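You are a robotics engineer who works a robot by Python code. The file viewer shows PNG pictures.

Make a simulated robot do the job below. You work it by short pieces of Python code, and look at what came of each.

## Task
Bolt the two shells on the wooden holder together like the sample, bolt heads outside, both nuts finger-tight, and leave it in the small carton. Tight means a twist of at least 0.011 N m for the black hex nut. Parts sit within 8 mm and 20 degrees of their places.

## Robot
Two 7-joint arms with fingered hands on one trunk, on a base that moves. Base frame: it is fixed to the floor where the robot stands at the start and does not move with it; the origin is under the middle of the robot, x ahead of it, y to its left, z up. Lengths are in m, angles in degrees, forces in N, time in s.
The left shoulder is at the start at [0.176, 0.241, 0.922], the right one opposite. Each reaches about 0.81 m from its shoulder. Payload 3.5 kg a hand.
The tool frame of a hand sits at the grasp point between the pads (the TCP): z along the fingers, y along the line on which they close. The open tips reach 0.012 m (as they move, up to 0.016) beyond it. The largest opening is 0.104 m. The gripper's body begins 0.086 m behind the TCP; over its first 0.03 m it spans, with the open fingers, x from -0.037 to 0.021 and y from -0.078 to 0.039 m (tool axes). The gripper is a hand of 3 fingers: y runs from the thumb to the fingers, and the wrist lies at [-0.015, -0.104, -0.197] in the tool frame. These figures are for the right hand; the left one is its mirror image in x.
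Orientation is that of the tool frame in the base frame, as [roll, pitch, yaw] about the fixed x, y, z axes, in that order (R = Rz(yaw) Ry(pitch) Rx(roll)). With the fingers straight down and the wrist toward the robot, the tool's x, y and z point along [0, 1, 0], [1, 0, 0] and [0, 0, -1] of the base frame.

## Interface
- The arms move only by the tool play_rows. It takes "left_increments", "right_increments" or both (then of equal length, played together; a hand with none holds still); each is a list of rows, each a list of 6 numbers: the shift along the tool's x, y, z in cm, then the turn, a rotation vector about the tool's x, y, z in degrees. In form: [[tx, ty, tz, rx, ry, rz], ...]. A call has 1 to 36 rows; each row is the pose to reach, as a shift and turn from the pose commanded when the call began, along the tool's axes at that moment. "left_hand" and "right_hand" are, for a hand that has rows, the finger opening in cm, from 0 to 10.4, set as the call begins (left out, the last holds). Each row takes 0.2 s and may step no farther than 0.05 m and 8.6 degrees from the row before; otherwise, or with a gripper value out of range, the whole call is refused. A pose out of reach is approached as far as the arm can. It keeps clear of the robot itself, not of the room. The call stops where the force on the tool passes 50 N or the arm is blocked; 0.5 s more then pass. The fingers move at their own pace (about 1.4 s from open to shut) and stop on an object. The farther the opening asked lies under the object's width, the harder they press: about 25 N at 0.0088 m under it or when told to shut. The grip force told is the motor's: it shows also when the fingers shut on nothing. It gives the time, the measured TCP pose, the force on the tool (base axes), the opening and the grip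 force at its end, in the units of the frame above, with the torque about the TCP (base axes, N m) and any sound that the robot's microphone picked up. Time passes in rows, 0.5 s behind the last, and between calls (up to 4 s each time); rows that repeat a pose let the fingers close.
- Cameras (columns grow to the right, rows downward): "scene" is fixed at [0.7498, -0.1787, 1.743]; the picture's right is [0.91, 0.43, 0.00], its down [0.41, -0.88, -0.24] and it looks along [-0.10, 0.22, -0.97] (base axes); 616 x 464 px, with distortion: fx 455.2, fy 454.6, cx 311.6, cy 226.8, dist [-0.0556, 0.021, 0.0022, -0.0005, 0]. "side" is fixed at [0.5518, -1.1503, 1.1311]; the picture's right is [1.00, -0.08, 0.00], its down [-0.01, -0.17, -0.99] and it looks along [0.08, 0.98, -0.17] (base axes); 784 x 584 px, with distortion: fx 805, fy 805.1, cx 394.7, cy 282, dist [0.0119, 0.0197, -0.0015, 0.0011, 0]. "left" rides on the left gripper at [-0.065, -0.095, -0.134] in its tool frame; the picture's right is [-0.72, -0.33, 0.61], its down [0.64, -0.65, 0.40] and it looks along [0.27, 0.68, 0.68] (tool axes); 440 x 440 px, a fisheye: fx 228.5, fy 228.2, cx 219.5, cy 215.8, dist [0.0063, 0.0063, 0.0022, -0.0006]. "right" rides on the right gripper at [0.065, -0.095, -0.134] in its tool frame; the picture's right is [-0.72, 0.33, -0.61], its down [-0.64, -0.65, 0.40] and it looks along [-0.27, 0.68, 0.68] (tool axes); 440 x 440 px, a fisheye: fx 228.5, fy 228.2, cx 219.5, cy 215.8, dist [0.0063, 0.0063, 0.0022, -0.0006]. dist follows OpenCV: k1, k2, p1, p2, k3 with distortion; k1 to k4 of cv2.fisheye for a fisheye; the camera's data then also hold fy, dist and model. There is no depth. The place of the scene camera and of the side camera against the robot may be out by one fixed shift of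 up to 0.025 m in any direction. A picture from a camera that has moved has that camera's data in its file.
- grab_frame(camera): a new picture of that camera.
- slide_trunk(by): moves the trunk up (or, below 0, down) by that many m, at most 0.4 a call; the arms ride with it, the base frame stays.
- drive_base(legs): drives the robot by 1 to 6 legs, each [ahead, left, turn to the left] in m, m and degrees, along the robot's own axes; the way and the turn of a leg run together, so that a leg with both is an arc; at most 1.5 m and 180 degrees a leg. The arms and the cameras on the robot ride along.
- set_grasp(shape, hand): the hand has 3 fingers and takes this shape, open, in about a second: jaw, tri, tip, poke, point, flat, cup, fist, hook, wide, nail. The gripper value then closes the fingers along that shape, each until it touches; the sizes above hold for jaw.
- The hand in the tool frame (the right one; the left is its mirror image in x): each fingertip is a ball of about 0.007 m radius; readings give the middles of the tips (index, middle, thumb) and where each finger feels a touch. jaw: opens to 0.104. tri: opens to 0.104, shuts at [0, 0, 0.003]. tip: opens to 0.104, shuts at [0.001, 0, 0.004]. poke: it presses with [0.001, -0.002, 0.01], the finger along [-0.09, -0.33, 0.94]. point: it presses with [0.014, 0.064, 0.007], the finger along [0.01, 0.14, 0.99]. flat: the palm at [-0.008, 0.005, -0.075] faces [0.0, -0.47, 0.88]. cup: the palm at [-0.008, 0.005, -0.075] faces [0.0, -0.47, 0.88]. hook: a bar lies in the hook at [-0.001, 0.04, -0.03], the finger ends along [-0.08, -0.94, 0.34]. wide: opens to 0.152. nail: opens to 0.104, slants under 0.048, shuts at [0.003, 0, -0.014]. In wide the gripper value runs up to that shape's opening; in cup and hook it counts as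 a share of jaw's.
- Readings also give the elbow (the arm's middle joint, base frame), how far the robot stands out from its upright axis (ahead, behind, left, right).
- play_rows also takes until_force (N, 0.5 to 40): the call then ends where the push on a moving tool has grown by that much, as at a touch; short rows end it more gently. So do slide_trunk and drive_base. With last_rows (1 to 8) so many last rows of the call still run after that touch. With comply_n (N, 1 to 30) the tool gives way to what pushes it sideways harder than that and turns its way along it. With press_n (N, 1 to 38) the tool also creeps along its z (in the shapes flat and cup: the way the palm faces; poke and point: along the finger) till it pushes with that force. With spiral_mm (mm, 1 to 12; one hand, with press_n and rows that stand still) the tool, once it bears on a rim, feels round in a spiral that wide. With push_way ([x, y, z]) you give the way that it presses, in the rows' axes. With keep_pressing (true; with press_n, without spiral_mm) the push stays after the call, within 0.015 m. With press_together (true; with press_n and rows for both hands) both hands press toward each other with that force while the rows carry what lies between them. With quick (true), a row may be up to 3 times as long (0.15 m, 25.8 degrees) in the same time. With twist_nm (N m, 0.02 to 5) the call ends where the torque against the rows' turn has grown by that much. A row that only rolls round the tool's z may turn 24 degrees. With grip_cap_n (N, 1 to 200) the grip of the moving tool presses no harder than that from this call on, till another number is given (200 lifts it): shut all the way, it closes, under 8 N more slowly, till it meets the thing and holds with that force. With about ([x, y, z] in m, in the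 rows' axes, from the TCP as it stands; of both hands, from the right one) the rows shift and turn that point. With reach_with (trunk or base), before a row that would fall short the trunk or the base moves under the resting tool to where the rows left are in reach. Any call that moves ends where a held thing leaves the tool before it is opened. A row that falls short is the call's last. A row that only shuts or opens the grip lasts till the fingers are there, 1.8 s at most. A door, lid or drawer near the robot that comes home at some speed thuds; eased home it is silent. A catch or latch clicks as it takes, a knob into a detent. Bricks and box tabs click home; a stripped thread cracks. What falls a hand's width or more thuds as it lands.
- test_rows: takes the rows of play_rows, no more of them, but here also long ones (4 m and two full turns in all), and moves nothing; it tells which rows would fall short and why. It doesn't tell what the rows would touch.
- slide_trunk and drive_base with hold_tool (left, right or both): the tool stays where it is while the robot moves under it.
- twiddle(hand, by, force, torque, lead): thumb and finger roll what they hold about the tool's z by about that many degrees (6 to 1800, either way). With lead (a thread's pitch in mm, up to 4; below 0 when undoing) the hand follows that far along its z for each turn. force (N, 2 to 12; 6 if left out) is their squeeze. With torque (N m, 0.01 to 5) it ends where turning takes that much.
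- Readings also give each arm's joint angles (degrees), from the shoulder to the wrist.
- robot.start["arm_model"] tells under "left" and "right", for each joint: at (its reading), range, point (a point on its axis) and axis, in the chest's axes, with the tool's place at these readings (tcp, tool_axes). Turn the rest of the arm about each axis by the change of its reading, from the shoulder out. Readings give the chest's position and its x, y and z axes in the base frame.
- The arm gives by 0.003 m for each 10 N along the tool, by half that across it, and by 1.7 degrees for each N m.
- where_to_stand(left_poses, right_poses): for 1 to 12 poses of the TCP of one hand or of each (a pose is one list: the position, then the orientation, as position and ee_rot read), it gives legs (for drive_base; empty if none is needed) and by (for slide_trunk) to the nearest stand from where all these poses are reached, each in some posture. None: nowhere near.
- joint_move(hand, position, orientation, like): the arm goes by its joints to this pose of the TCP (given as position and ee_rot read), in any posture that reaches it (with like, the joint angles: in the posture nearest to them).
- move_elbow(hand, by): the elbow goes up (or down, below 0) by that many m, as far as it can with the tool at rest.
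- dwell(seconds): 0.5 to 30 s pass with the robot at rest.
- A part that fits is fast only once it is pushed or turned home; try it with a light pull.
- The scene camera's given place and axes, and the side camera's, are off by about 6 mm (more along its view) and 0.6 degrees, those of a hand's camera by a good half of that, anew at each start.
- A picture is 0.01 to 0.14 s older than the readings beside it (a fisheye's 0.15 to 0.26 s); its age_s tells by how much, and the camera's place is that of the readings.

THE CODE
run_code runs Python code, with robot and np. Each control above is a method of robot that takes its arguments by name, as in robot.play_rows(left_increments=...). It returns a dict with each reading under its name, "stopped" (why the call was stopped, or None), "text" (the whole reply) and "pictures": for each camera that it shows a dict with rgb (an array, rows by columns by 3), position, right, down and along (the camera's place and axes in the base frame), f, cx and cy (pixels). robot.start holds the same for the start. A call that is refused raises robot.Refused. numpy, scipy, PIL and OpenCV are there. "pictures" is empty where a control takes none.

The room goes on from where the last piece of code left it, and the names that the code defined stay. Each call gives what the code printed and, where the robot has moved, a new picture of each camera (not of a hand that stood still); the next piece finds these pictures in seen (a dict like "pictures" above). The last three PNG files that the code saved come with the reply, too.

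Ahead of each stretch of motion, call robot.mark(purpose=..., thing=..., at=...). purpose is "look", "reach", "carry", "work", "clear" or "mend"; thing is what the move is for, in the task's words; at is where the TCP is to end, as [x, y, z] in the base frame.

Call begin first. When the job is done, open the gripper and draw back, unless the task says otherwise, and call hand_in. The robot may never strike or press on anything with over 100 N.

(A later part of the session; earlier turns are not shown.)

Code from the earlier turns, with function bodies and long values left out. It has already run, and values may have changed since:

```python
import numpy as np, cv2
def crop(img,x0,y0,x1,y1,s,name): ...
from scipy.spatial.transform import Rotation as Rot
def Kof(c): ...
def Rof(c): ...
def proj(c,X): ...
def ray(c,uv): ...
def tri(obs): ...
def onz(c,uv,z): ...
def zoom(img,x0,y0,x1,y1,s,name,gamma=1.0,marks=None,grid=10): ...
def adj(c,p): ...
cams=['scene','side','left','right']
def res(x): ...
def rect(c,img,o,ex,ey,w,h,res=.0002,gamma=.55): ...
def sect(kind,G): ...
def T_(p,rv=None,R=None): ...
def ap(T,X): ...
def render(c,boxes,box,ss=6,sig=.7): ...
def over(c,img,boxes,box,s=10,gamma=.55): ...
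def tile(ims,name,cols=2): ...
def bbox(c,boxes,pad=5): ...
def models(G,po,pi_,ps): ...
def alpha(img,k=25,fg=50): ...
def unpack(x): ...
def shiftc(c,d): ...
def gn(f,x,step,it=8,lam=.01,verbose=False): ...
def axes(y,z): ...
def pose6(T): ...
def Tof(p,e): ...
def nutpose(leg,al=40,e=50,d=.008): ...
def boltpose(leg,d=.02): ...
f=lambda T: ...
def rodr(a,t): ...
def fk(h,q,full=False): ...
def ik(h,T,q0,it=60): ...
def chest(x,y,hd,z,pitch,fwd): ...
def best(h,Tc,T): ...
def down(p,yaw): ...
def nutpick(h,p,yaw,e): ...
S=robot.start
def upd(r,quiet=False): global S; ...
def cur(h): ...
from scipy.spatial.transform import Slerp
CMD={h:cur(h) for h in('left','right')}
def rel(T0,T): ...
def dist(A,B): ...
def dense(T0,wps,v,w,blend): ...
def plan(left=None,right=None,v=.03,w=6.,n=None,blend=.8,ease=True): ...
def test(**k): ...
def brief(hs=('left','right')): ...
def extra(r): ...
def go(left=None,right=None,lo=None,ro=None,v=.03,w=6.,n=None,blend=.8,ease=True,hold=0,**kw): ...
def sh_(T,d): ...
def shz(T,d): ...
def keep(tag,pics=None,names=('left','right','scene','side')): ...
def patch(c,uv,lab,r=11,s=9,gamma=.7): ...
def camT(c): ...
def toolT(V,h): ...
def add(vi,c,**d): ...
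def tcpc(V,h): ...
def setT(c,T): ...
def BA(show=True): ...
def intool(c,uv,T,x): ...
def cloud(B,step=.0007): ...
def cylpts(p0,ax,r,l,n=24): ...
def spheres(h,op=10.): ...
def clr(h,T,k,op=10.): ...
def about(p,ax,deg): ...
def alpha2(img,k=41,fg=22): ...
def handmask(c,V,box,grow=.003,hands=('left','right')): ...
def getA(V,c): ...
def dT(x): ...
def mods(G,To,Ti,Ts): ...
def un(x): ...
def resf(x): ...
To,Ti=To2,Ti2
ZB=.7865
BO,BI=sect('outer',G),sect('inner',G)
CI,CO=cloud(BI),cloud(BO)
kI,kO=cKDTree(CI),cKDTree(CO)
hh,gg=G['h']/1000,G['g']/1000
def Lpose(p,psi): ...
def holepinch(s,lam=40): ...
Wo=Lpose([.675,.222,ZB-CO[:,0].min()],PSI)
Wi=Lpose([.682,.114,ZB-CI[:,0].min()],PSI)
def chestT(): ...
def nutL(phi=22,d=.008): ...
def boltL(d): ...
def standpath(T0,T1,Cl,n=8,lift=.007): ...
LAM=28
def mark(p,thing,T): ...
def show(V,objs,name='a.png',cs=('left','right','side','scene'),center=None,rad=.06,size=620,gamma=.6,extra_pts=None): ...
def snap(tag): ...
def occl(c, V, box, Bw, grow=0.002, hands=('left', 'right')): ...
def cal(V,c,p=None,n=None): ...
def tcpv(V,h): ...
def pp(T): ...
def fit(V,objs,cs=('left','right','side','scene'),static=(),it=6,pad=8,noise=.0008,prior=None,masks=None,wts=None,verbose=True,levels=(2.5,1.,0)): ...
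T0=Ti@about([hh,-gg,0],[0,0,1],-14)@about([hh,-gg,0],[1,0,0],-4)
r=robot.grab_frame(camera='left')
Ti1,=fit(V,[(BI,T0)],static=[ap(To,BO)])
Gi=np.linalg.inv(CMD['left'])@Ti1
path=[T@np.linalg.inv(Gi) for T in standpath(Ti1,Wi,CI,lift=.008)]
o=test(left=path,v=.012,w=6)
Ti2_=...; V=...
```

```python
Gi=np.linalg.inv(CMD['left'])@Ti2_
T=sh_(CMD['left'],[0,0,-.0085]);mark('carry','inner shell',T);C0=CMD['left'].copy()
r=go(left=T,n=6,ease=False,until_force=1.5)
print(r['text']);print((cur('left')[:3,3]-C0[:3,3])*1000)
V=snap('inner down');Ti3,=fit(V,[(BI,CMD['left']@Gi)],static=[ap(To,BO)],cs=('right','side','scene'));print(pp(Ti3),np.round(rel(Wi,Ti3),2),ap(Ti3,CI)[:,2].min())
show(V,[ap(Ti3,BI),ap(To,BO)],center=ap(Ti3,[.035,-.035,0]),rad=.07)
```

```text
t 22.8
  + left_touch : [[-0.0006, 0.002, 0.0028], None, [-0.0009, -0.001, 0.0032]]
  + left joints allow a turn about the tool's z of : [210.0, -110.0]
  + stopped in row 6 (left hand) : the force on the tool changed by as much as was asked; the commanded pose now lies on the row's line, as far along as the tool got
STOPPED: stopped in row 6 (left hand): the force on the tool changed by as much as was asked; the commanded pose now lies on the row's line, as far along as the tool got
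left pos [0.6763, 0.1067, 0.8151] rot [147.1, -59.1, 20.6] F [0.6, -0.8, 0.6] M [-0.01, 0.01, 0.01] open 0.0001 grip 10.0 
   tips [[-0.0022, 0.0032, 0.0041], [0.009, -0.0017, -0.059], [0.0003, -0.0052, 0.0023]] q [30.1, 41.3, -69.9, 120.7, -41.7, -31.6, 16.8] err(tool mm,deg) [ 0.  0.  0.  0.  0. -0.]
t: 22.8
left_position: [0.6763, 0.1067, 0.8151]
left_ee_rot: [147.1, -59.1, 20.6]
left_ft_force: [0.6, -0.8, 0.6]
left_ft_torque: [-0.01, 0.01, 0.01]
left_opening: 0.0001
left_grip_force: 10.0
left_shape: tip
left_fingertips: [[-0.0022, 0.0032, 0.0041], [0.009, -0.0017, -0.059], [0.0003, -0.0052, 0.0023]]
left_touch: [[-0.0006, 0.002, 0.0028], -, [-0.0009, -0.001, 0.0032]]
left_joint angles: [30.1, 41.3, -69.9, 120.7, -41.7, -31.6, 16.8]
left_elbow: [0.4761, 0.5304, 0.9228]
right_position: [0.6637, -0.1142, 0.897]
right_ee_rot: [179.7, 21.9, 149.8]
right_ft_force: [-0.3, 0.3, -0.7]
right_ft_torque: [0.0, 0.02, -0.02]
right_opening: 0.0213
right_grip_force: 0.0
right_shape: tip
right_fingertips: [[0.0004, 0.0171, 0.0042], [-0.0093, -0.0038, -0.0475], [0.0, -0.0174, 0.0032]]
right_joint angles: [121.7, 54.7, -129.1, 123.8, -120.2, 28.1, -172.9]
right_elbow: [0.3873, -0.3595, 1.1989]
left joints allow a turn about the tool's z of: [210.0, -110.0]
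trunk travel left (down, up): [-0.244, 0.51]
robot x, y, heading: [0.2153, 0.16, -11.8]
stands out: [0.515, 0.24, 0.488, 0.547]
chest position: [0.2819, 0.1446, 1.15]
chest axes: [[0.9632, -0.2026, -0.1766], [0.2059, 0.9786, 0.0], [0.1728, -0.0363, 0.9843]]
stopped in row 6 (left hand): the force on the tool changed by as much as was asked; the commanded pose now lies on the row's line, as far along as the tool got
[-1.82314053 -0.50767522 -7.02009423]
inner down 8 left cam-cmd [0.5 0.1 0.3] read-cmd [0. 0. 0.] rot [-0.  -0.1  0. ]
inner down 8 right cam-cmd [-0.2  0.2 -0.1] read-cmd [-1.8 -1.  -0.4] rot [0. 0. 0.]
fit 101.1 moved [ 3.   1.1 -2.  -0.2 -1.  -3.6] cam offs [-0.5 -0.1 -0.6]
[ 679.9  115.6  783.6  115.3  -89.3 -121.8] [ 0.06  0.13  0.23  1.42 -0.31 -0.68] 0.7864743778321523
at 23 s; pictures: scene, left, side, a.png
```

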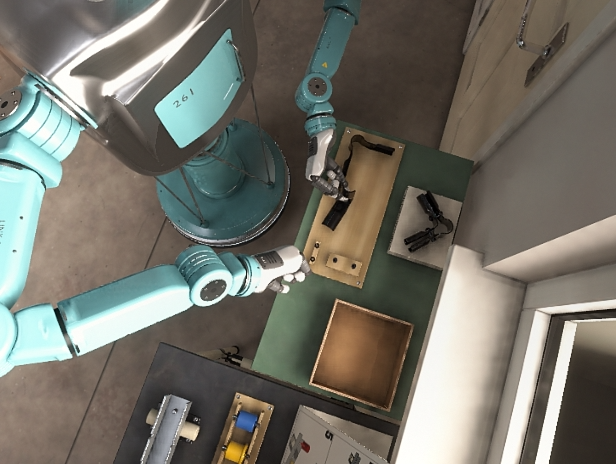

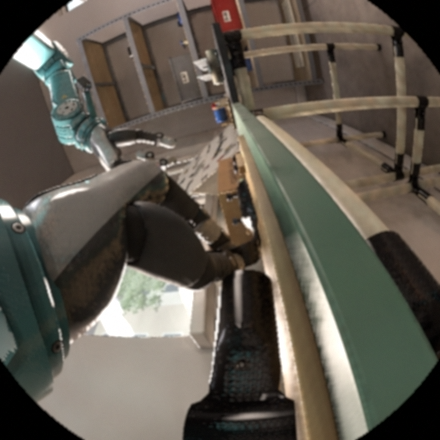

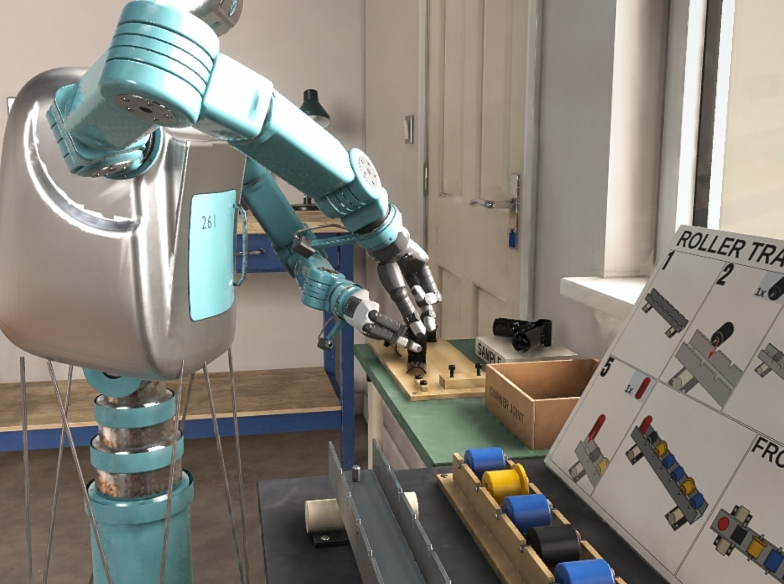

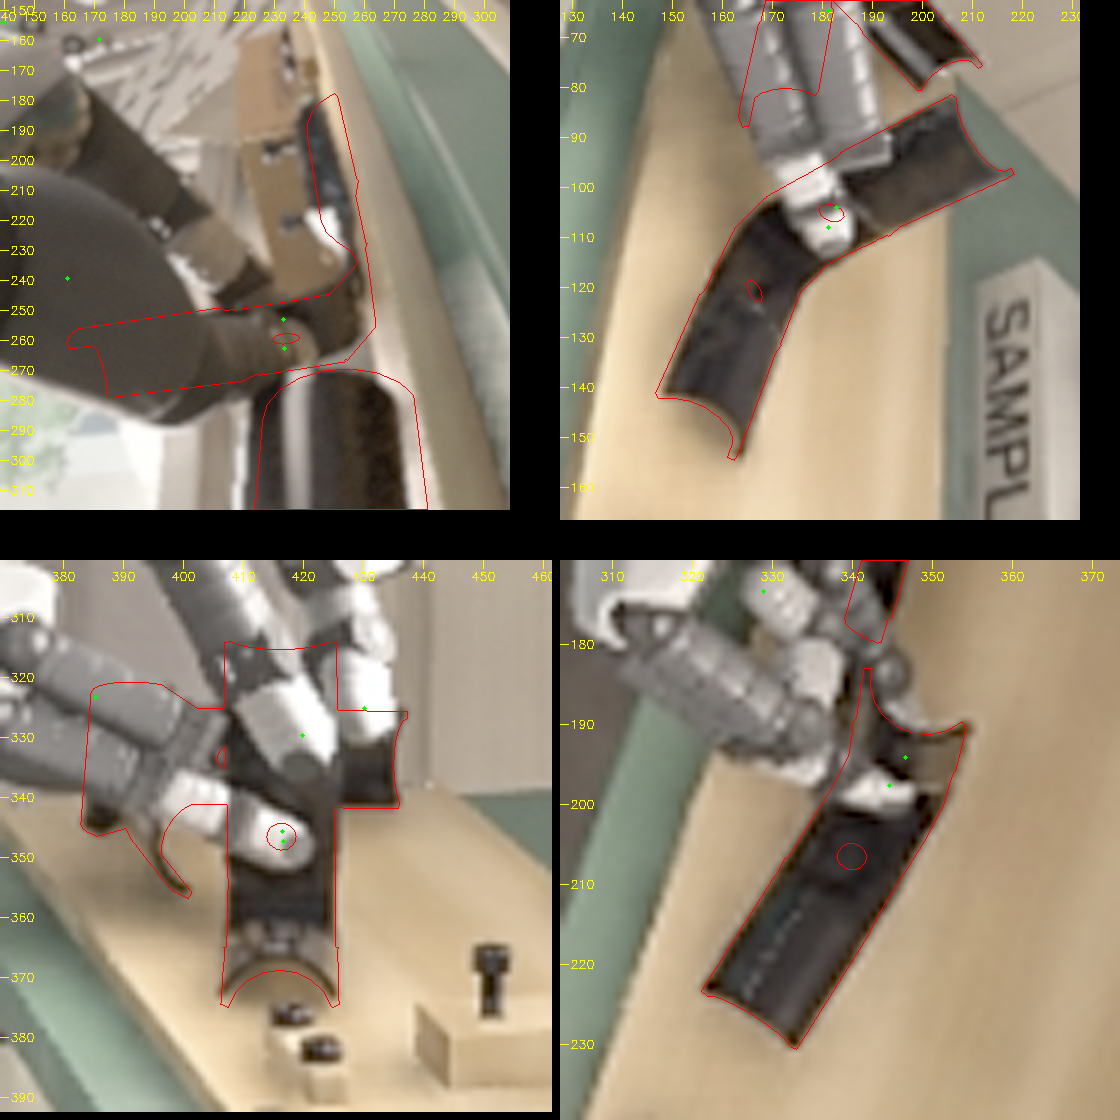

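```python
CMD['left']=sh_(C0,[0,0,-.008])
def clrw(h,T,k,Tw,op):return round(float(clr(h,np.linalg.inv(Tw)@T,k,op)[0]),1)
def pathclr(h,Ts,things,op):
    for nm,k,Tw in things:print(nm,[clrw(h,T,k,Tw,op) for T in Ts])
    print('holder',[round(float(clr(h,T,kO,op)[1]-ZB*1000),1) for T in Ts])
Ho=holepinch(1,LAM);To_g=To@Ho
w1=sh_(shz(CMD['left'],[0,0,-.03]),[0,0,.012])
w2=T_([.645,.175,.875],R=Slerp([0,1],Rot.from_matrix([w1[:3,:3],To_g[:3,:3]]))(.35).as_matrix())
wl=[w1,w2,sh_(To_g,[0,0,.04]),To_g]
Pn=plan(left=wl,v=.015,w=7,blend=.8)['left'];print(len(Pn))
pathclr('left',[CMD['left']]+Pn,[('inner',kI,Ti3),('outer',kO,To)],15)
test(left=wl,v=.015,w=7,blend=.8);
```

```text
23
inner [1.4, 3.7, 0.8, 0.8, 4.2, 4.8, 8.4, 18.3, 29.6, 41.0, 48.5, 52.6, 56.8, 61.1, 65.4, 70.8, 76.1, 81.8, 87.9, 90.0, 90.1, 89.9, 89.9, 89.8]
outer [-5.6, -3.5, -0.4, 4.9, 12.3, 16.6, 22.2, 28.4, 34.7, 39.6, 39.0, 34.5, 31.0, 28.9, 27.0, 22.5, 19.8, 18.8, 19.6, 13.9, 6.2, 6.1, 6.5, 3.5]
holder [14.6, 16.8, 21.2, 27.8, 36.3, 44.4, 51.5, 58.6, 65.8, 71.9, 72.8, 70.2, 67.5, 65.0, 62.5, 60.0, 57.7, 54.8, 50.9, 42.0, 29.5, 19.7, 13.2, 9.9]
23 every row is in reach
left fingertips at the last pose, as now bent (base frame): [[0.675, 0.233, 0.806], [0.717, 0.243, 0.854], [0.677, 0.242, 0.807]]
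at 23 s; pictures: scene, side
```

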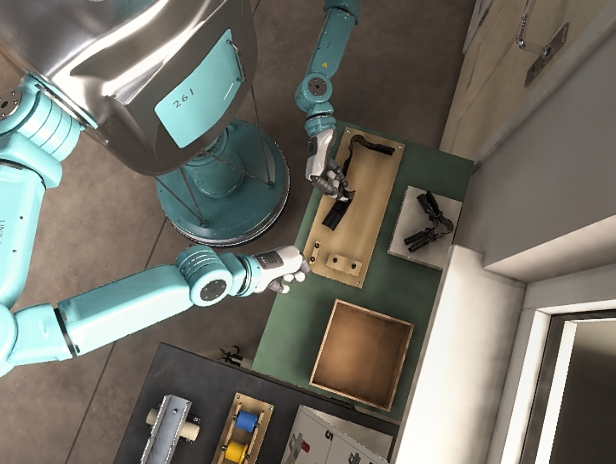

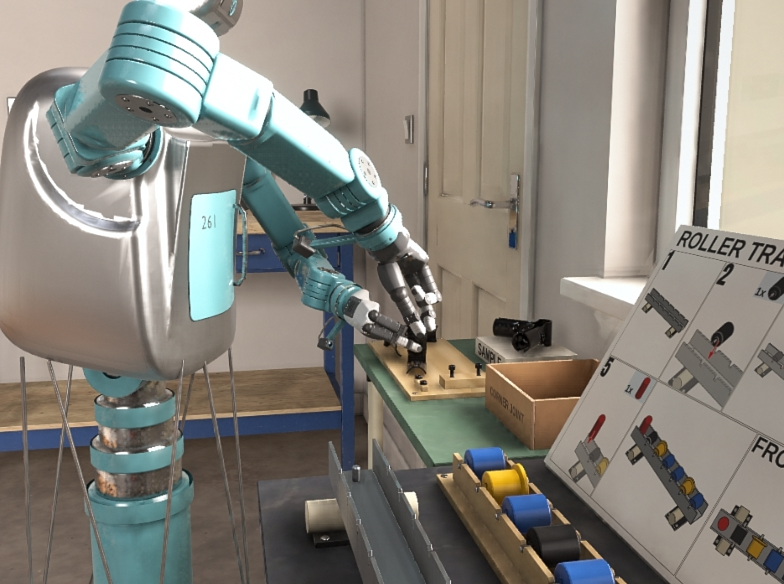

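```python
for op in(-4,0,4,6,8,10):print(op,clrw('left',CMD['left'],kO,To,op),clrw('left',CMD['left'],kI,Ti3,op))
s=spheres('left',8);X=ap(np.linalg.inv(To)@CMD['left'],s[:,:3]);d,i=kO.query(X);j=np.argmin(d-s[:,3]);print(s[j]*1000,ap(To,CO[i[j]]),ap(To,X[j]))
ex=-Ti3[:3,2]
for op in(8,10):
    Ts_=[sh_(CMD['left'],-ex*a+np.array([0,0,b])) for a,b in((0,0),(.002,.003),(.005,.006),(.01,.009),(.015,.012),(.02,.015),(.03,.02),(.04,.03))]
    pathclr('left',Ts_,[('inner',kI,Ti3),('outer',kO,To)],op)
```

```text
-4 -0.5 -4.8
0 -1.4 -3.1
4 -2.3 -1.3
6 -3.0 -0.3
8 -3.6 0.6
10 -4.2 1.4
[ -3.14285714 -26.22857143 -30.14285714   9.64285714] [0.65519076 0.14418909 0.81406241] [0.65405769 0.13910898 0.81721328]
inner [0.6, 1.4, -0.1, -1.1, 0.3, 0.6, 7.1, 16.2]
outer [-3.6, -1.2, 1.5, 4.7, 7.9, 11.3, 18.0, 28.2]
holder [15.5, 18.5, 21.5, 24.5, 27.5, 30.4, 35.4, 45.3]
inner [1.4, 2.2, 0.3, -0.5, 1.2, 1.4, 7.6, 16.5]
outer [-4.2, -1.7, 0.9, 4.0, 7.2, 10.6, 17.3, 27.4]
holder [15.3, 18.3, 21.2, 24.2, 27.2, 30.2, 35.1, 45.0]
at 23 s; pictures: none, as the robot has not moved
```

```python
d=np.array([.001,-.009,.0005]);C1=sh_(CMD['left'],d);Ti4=sh_(Ti3,[.001,-.009,0])
w0=sh_(C1,-ex*.024+[0,0,.007]);w1=sh_(C1,-ex*.036+[0,0,.03])
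wl=[w0,w1,w2,sh_(To_g,[0,0,.04]),To_g]
keepC=CMD['left'];CMD['left']=C1
Pn=plan(left=wl,v=.015,w=7,blend=.6)['left'];print(len(Pn))
pathclr('left',[C1]+Pn,[('inner',kI,Ti4),('outer',kO,To)],14)
CMD['left']=keepC
```

```text
25
inner [1.4, 3.6, 3.5, 3.6, 7.0, 11.3, 14.3, 13.3, 19.9, 30.3, 42.2, 53.3, 58.8, 62.7, 66.4, 70.0, 74.7, 80.5, 86.0, 91.9, 98.0, 99.4, 99.1, 99.0, 98.9, 98.9]
outer [1.3, 2.5, 5.1, 9.2, 15.3, 24.9, 28.1, 27.2, 30.6, 34.5, 38.7, 41.4, 37.9, 33.7, 30.5, 28.8, 26.1, 21.9, 19.5, 18.9, 20.0, 11.9, 5.4, 5.6, 6.1, 3.5]
holder [15.2, 16.0, 17.7, 20.3, 27.0, 39.2, 47.9, 53.3, 58.7, 64.2, 69.7, 73.7, 72.2, 69.5, 66.9, 64.4, 61.9, 59.5, 57.2, 54.2, 50.4, 40.1, 28.0, 19.0, 13.0, 10.0]
at 23 s; pictures: none, as the robot has not moved
```

```python
mark('carry','inner shell',C1);go(left=C1,n=2,ease=False)
mark('clear','inner shell',C1);go(left=C1,lo=1.5,n=1,ease=False)
mark('reach','outer shell',To_g);go(left=wl,v=.015,w=7,blend=.6,hold=1)
V=snap('at outer');Ti4,To1=fit(V,[(BI,Ti4),(BO,To)]);print(pp(Ti4),np.round(rel(Wi,Ti4),2),ap(Ti4,CI)[:,2].min(),np.round(rel(To,To1),2))
print('hole in tool',ap(np.linalg.inv(tcpv(V,'left'))@To1,[hh,gg,0])*1000)
show(V,[ap(Ti4,BI),ap(To1,BO)],center=[.675,.17,.81],rad=.11)
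```

```text
t 23.6
  + left_touch : [[-0.0007, 0.0017, 0.0025], None, [-0.0017, -0.0004, 0.0027]]
  + left joints allow a turn about the tool's z of : [210.0, -110.0]
left pos [0.677, 0.0978, 0.8162] rot [147.2, -59.2, 20.6] F [0.0, 0.0, 0.2] M [0.03, 0.0, -0.02] open 0.0001 grip 9.8 
   tips [[-0.0022, 0.0032, 0.0041], [0.009, -0.0017, -0.059], [-0.0013, -0.0052, 0.0025]] q [30.8, 39.6, -70.5, 119.8, -41.0, -32.3, 15.7] err(tool mm,deg) [ 0.3  1.1 -2.4 -0.3 -0.1 -0.2]
t 25.2
  + left_mean force : [-0.1, -0.33, -0.07]
  + left_touch : [None, None, [-0.002, -0.0395, -0.0319]]
  + right_mean force : [0.27, -0.08, -0.32]
  + left joints allow a turn about the tool's z of : [210.0, -110.0]
left pos [0.6768, 0.0976, 0.8162] rot [147.1, -59.1, 20.6] F [0.6, -1.8, -0.1] M [-0.03, 0.02, 0.05] open 0.0166 grip 0.0 
   tips [[0.0, 0.0142, 0.0043], [0.0091, -0.0039, -0.0478], [0.0, -0.0149, 0.0021]] q [30.8, 39.6, -70.5, 119.9, -40.9, -32.3, 15.7] err(tool mm,deg) [ 0.1  1.3 -2.5 -0.4 -0.2 -0.2]
t 30.5
  + left joints allow a turn about the tool's z of : [70.0, -210.0]
left pos [0.6773, 0.237, 0.8092] rot [-175.4, 32.1, 11.3] F [0.0, 0.0, -0.4] M [0.0, 0.0, 0.01] open 0.0142 grip 0.0 
   tips [[0.0, 0.0142, 0.0043], [0.0086, -0.0038, -0.0467], [-0.0001, -0.0162, 0.0028]] q [69.7, 48.1, -77.0, 86.4, 115.6, -67.2, -33.5] err(tool mm,deg) [-3.   1.  -0.1  0.2 -0.4  0.2]
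at outer 9 left cam-cmd [-2.1 -1.9  0.3] read-cmd [-2.3 -1.4  1.6] rot [ 0.  -0.4  0.3]
at outer 9 right cam-cmd [-0.1  0.1  0. ] read-cmd [-1.7 -1.1 -0.3] rot [0. 0. 0.]
fit 342.4 moved [-2.   0.4 -0.1 -0.   0.5  0.5  0.7 -0.5  0.3 -0.1  0.5 -0.4] cam offs [-0.9  0.2  0.7 -1.  -0.1 -1. ]
[680.8 106.7 781.3  27.9 -89.8 -34.5] [-0.16 -0.74  0.01  1.4   0.21 -0.11] 0.7847694926532324 [ 0.08 -0.04  0.04 -0.09  0.59 -0.44]
hole in tool [ 3.95777797 -0.48641817  2.17646275]
at 31 s; pictures: scene, left, side, a.png
```

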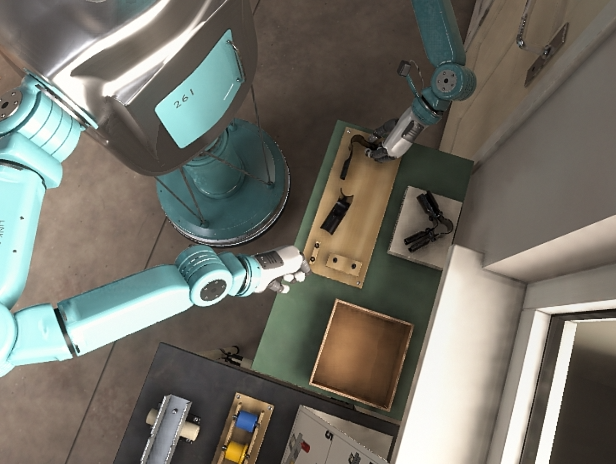

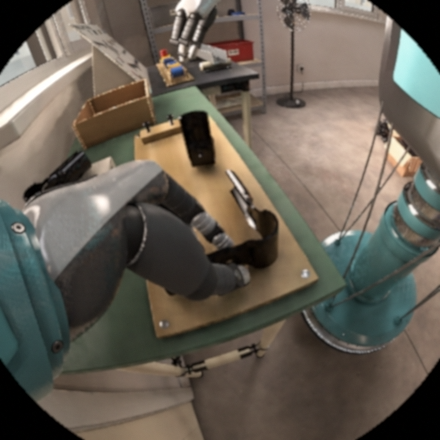

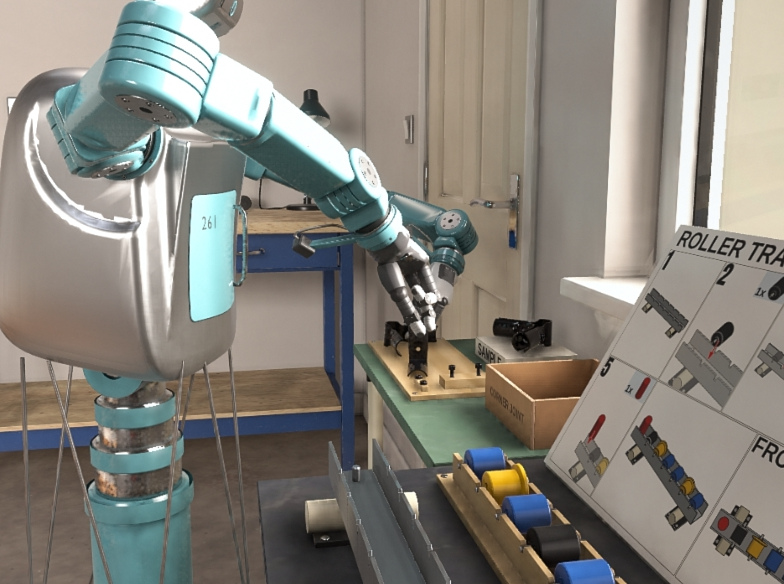

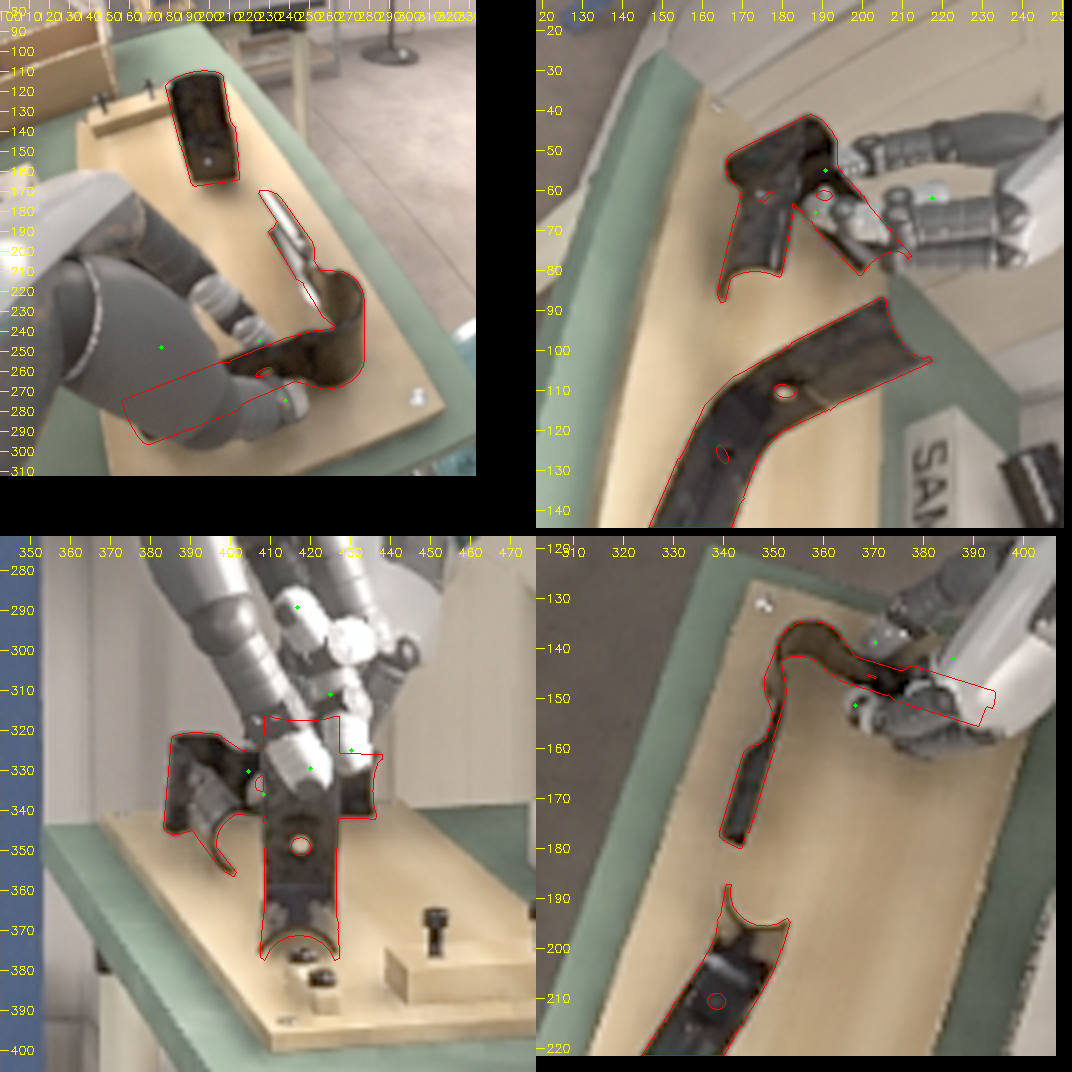

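```python
To=To1;CMD['left']=sh_(CMD['left'],[-.0022,-.0016,.0008])
T=shz(CMD['left'],[.0032,-.0002,-.001]);mark('reach','outer shell',T)
go(left=T,n=1,ease=False)
go(left=T,lo=0,n=1,ease=False,hold=3,grip_cap_n=8)
V=snap('outer gripped');To2_,=fit(V,[(BO,To@about([hh,gg,0],[0,0,1],-6))],static=[ap(Ti4,BI)]);print(pp(To2_),np.round(rel(To,To2_),2),ap(To2_,CO)[:,2].min())
print('hole in tool',ap(np.linalg.inv(tcpv(V,'left'))@To2_,[hh,gg,0])*1000)
show(V,[ap(Ti4,BI),ap(To2_,BO)],center=[.675,.21,.81],rad=.075)
```

```text
t 31.0
  + left_touch : [None, [0.0122, 0.0043, -0.0256], None]
  + left joints allow a turn about the tool's z of : [70.0, -210.0]
left pos [0.6816, 0.2377, 0.808] rot [-175.5, 32.1, 11.2] F [-0.4, -0.9, 0.5] M [0.04, 0.0, 0.01] open 0.0142 grip 0.1 
   tips [[0.0, 0.0142, 0.0043], [0.008, -0.0039, -0.0466], [-0.0001, -0.0162, 0.0028]] q [69.7, 47.7, -76.9, 85.4, 115.7, -67.5, -34.0] err(tool mm,deg) [ 0.7  0.  -0.9  0.1 -0.4  0.2]
t 32.5
  + left_mean force : [-0.03, 0.19, 0.43]
  + left_touch : [[-0.0016, 0.0018, 0.0053], None, [0.001, -0.0037, 0.0022]]
  + right_mean force : [0.13, 0.09, 0.16]
  + left joints allow a turn about the tool's z of : [70.0, -210.0]
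left pos [0.6815, 0.238, 0.8078] rot [-175.3, 32.1, 11.2] F [0.0, 0.0, 0.3] M [-0.01, 0.04, 0.03] open 0.0028 grip 4.0 
   tips [[-0.001, 0.006, 0.0045], [0.0072, -0.0034, -0.0531], [-0.001, -0.0077, 0.0025]] q [69.7, 47.7, -76.9, 85.4, 115.7, -67.5, -34.0] err(tool mm,deg) [ 0.7 -0.3 -0.7  0.3 -0.4  0.2]
outer gripped 10 left cam-cmd [0.  0.4 1.3] read-cmd [1.  0.4 0.2] rot [ 0.  -0.3  0.2]
outer gripped 10 right cam-cmd [-0.1  0.2  0. ] read-cmd [-1.8 -1.  -0.4] rot [0. 0. 0.]
fit 265.8 moved [ 2.  -1.   0.1 -0.1 -0.1  4.1] cam offs [-0.6  0.7 -1.7 -1.1 -0.1 -1. ]
[651.2 227.8 806.6   3.5   4.4   7.6] [ 0.03  0.09  0.01 -0.13 -0.07 -1.32] 0.7856141644061049
hole in tool [0.54444833 0.47162516 2.61736149]
at 33 s; pictures: scene, left, side, a.png
```

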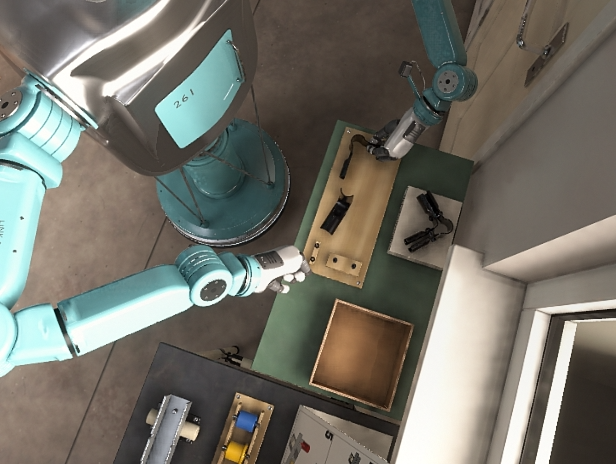

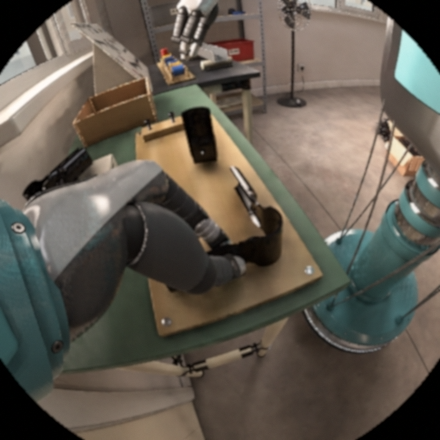

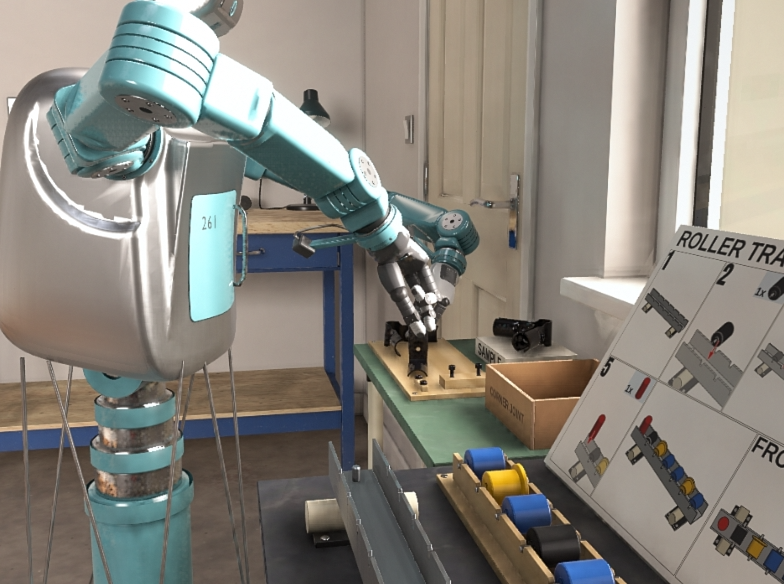

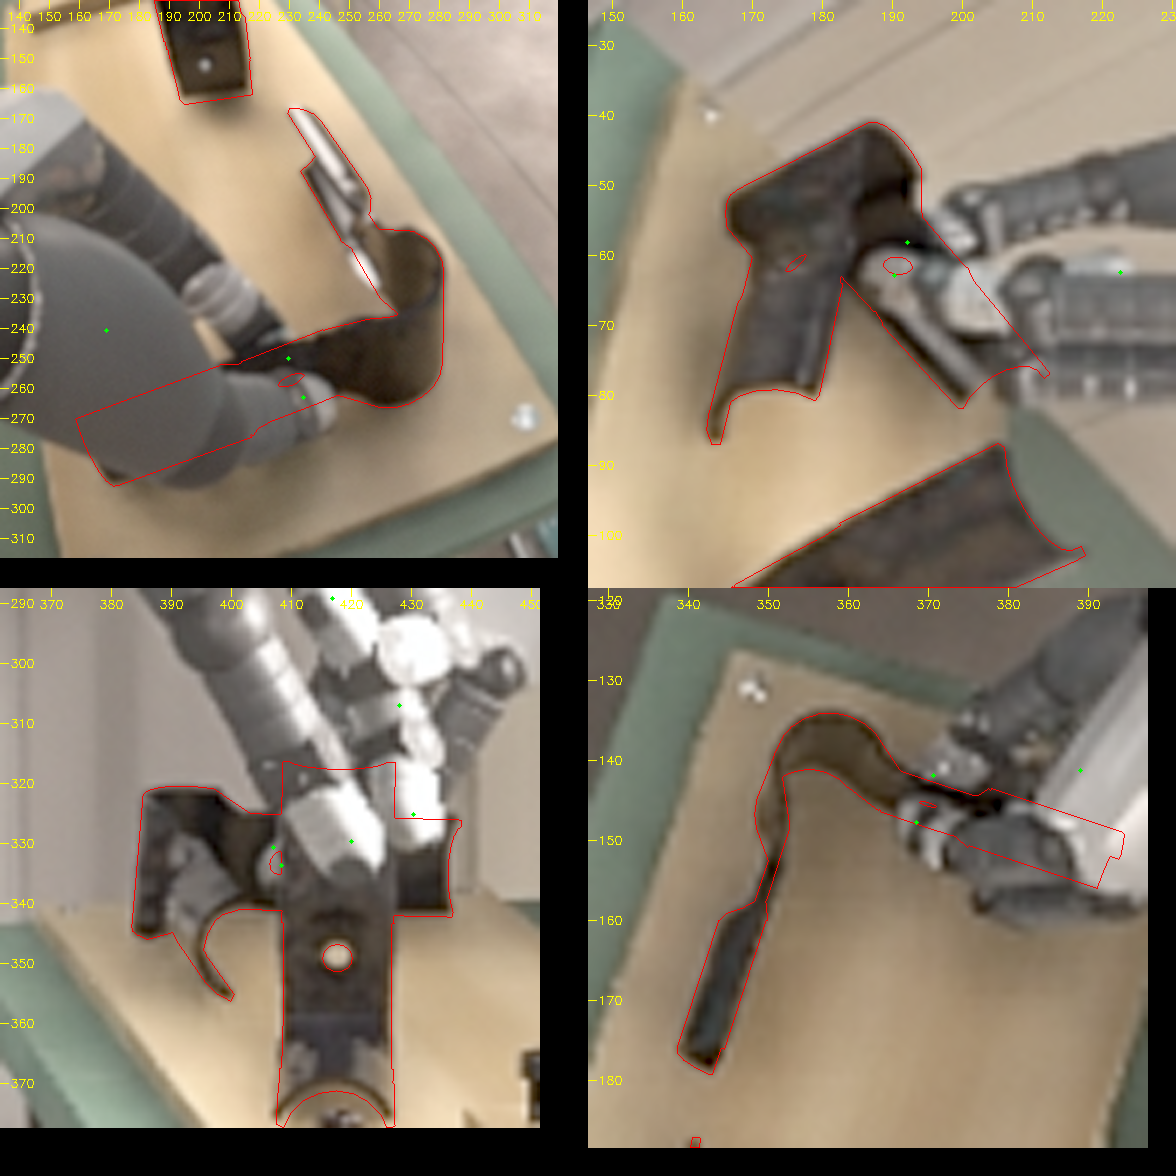

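```python
Go=np.linalg.inv(CMD['left'])@To2_
sp=standpath(To2_,Wo,CO,lift=.008);path=[T@np.linalg.inv(Go) for T in sp]
print([round(float(kI.query(ap(np.linalg.inv(Ti4)@T,CO[::20]))[0].min()*1000),1) for T in sp])
o=test(left=path,v=.012,w=6)
if 'every row is in reach' in o['text']:
    go(left=CMD['left'],n=1,ease=False,grip_cap_n=11)
    mark('carry','outer shell',path[-1]);go(left=path,v=.012,w=6,blend=.5,hold=1)
    V=snap('outer up');To3,=fit(V,[(BO,CMD['left']@Go)],static=[ap(Ti4,BI)],cs=('right','side','scene'));print(pp(To3),np.round(rel(Wo,To3),2),ap(To3,CO)[:,2].min())
    show(V,[ap(To3,BO),ap(Ti4,BI)],center=ap(To3,[.03,-.03,0]),rad=.07)
```

```text
[42.1, 41.9, 42.0, 40.8, 39.8, 39.0, 38.3, 37.7, 37.2]
21 every row is in reach
left fingertips at the last pose, as now bent (base frame): [[0.676, 0.223, 0.838], [0.632, 0.24, 0.872], [0.677, 0.237, 0.84]]
t 33.2
  + left_mean force : [0.29, -0.03, 0.51]
  + left_touch : [[-0.0022, 0.0, 0.0049], None, [0.002, -0.0033, 0.0017]]
  + right_mean force : [0.04, -0.36, 0.05]
  + left joints allow a turn about the tool's z of : [70.0, -210.0]
left pos [0.6818, 0.2379, 0.8081] rot [-175.5, 32.1, 11.2] F [0.0, -0.4, 0.6] M [0.0, 0.0, 0.03] open 0.0002 grip 5.2 
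   tips [[-0.0018, 0.0046, 0.0037], [0.0074, -0.0015, -0.0566], [-0.0001, -0.0081, 0.0024]] q [69.7, 47.7, -76.9, 85.4, 115.7, -67.5, -34.0] err(tool mm,deg) [ 0.8 -0.1 -1.1  0.1 -0.4  0.2]
t 37.7
  + left_touch : [[-0.0012, 0.002, 0.0039], None, [-0.001, -0.0025, 0.0003]]
  + left joints allow a turn about the tool's z of : [190.0, -170.0]
left pos [0.6727, 0.2294, 0.8424] rot [176.0, -62.4, -4.7] F [0.8, -1.2, -1.7] M [0.0, -0.02, -0.01] open 0.0003 grip 5.1 
   tips [[-0.0019, 0.0042, 0.0045], [0.0081, -0.0023, -0.0578], [-0.0012, -0.0074, 0.0025]] q [30.3, 66.3, -67.9, 136.7, -27.6, -32.7, 6.3] err(tool mm,deg) [ 1.6 -0.9 -1.2 -0.4 -0.1  0.1]
outer up 11 left cam-cmd [-0.1  0.5  0.2] read-cmd [-0.2  1.   2. ] rot [-0.5 -0.   0.1]
outer up 11 right cam-cmd [-0.1  0.1 -0. ] read-cmd [-1.7 -1.1 -0.4] rot [-0.  0.  0.]
fit 89.6 moved [-4.3  2.1 -1.6  0.4 -4.2 -3.3] cam offs [-0.9 -0.1 -0.9]
[ 677.8  224.5  806.8  141.8  -83.8 -149.4] [ 0.46  0.29 -0.25  0.47 -4.83 -3.83] 0.7857014290589127
at 38 s; pictures: scene, left, side, a.png
```

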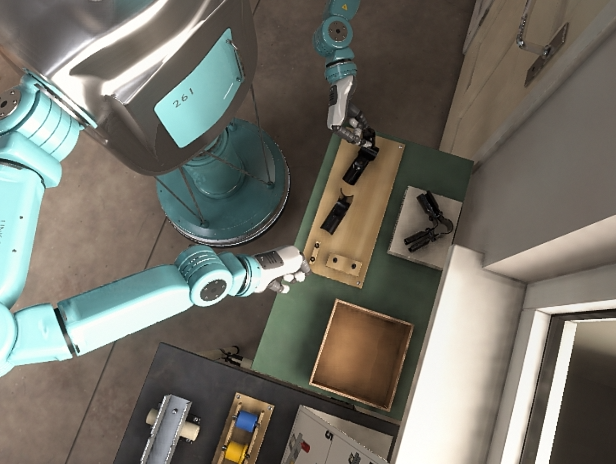

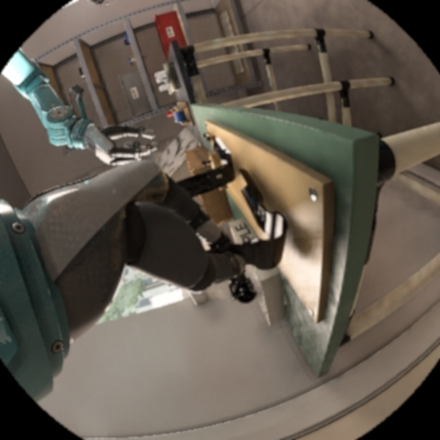

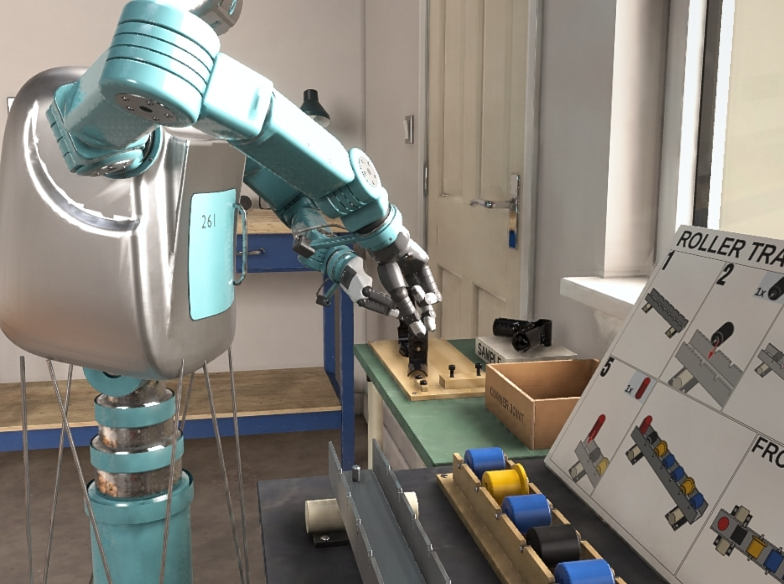

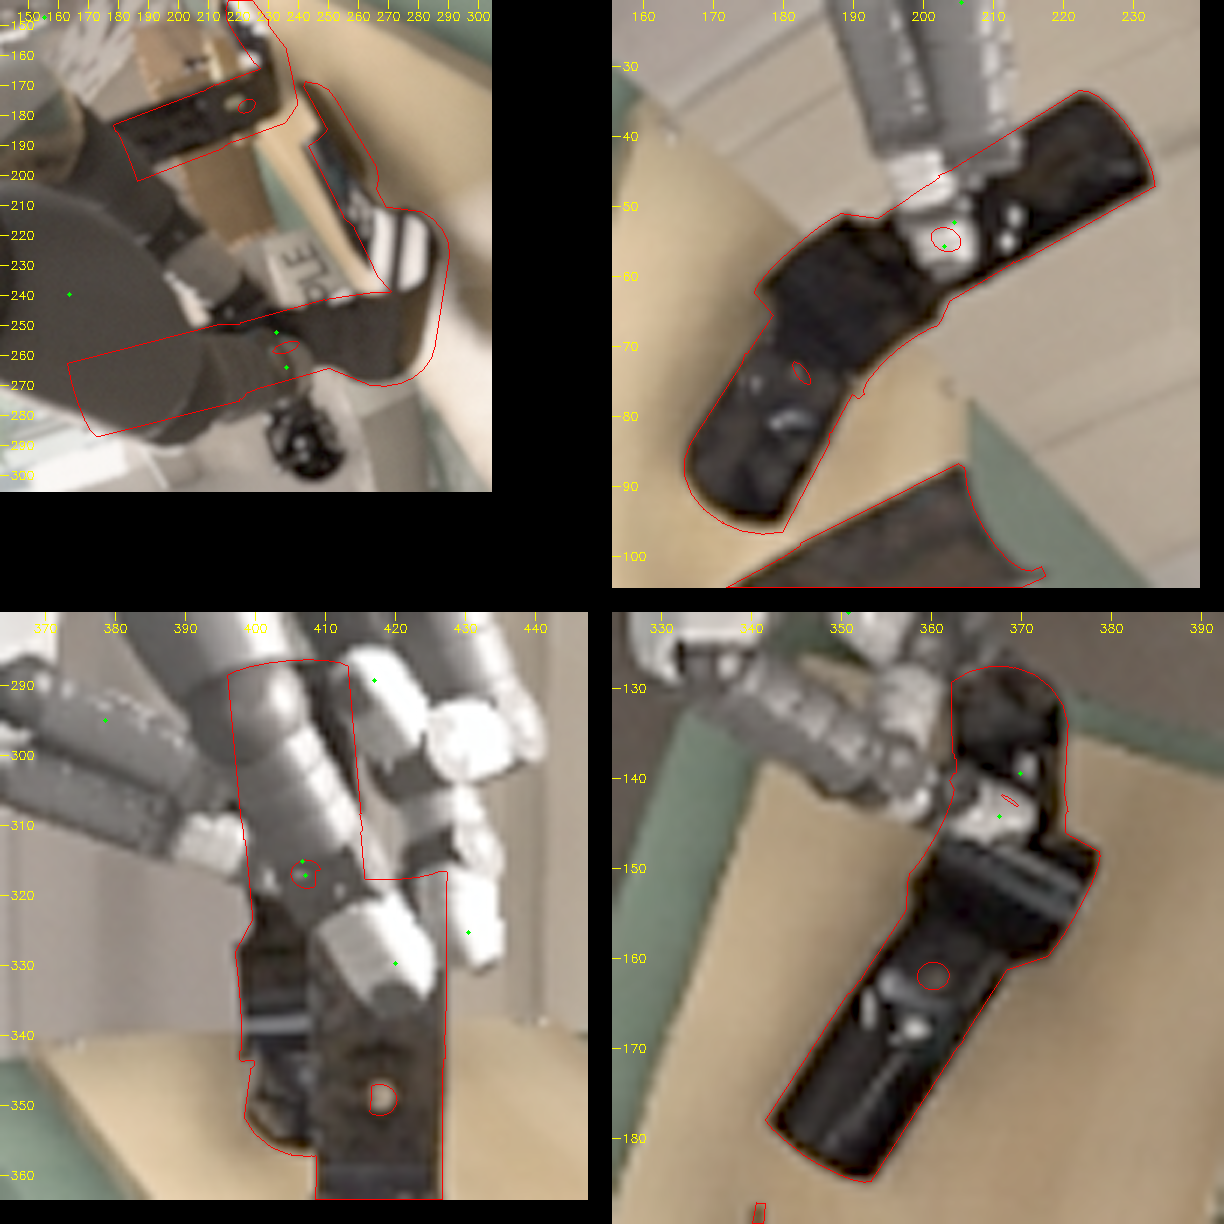

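```python
Go=np.linalg.inv(CMD['left'])@To3
T1=sh_(Wo,[0,0,.0015])@np.linalg.inv(Go);T2=sh_(T1,[0,0,-.0045]);mark('carry','outer shell',T2)
go(left=T1,n=3,ease=False);C0=CMD['left'].copy();z0=S['left_position'][2]
r=go(left=T2,n=4,ease=False,until_force=1.5)
if r['stopped']:CMD['left']=sh_(C0,[0,0,S['left_position'][2]-z0])
V=snap('outer down');To4,=fit(V,[(BO,Wo)],static=[ap(Ti4,BI)],cs=('right','side','scene'));print(pp(To4),np.round(rel(Wo,To4),2),ap(To4,CO)[:,2].min())
show(V,[ap(To4,BO),ap(Ti4,BI)],center=ap(To4,[.03,-.03,0]),rad=.07)
```

```text
t 38.8
  + left_touch : [[-0.0006, 0.0016, 0.0024], None, [-0.001, -0.0021, 0.0014]]
  + left joints allow a turn about the tool's z of : [190.0, -150.0]
left pos [0.6737, 0.2279, 0.838] rot [169.9, -57.0, 0.8] F [0.0, 0.8, -1.0] M [0.02, -0.01, 0.03] open 0.0004 grip 5.1 
   tips [[-0.0019, 0.0042, 0.0045], [0.0081, -0.0023, -0.0578], [-0.0012, -0.0074, 0.0025]] q [31.8, 67.4, -67.3, 135.8, -22.1, -29.1, 9.1] err(tool mm,deg) [ 0.8 -0.2  0.1  0.3 -0.2 -0. ]
t 40.3
  + left_touch : [[-0.0019, 0.001, 0.003], None, [0.0, -0.0015, 0.0022]]
  + left joints allow a turn about the tool's z of : [190.0, -140.0]
  + stopped in row 4 (left hand) : the force on the tool changed by as much as was asked; the commanded pose now lies on the row's line, as far along as the tool got
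STOPPED: stopped in row 4 (left hand): the force on the tool changed by as much as was asked; the commanded pose now lies on the row's line, as far along as the tool got
left pos [0.6758, 0.228, 0.8365] rot [169.7, -57.0, 0.9] F [0.1, 0.5, 0.7] M [-0.04, -0.01, 0.05] open 0.0 grip 5.3 
   tips [[-0.0021, 0.0047, 0.0044], [0.0081, -0.0023, -0.0578], [-0.001, -0.0059, 0.003]] q [31.6, 67.1, -67.2, 135.3, -22.4, -28.8, 9.2] err(tool mm,deg) [ 0.  0. -0.  0. -0. -0.]
outer down 12 left cam-cmd [ 2.7  0.9 -0.7] read-cmd [2.6 0.3 0.6] rot [ 0.1 -0.2 -0.1]
outer down 12 right cam-cmd [-0.1  0.2 -0.1] read-cmd [-1.8 -1.  -0.4] rot [ 0.  0. -0.]
fit 67.0 moved [-0.6  0.3 -2.   1.4  0.1  0.4] cam offs [-1.  -0.1 -1.1]
[676.6 222.  801.6 -76.9 -89.5  70.6] [-0.07  0.02 -0.16  1.66  0.1   0.48] 0.7857647571101714
at 40 s; pictures: scene, left, side, a.png
```

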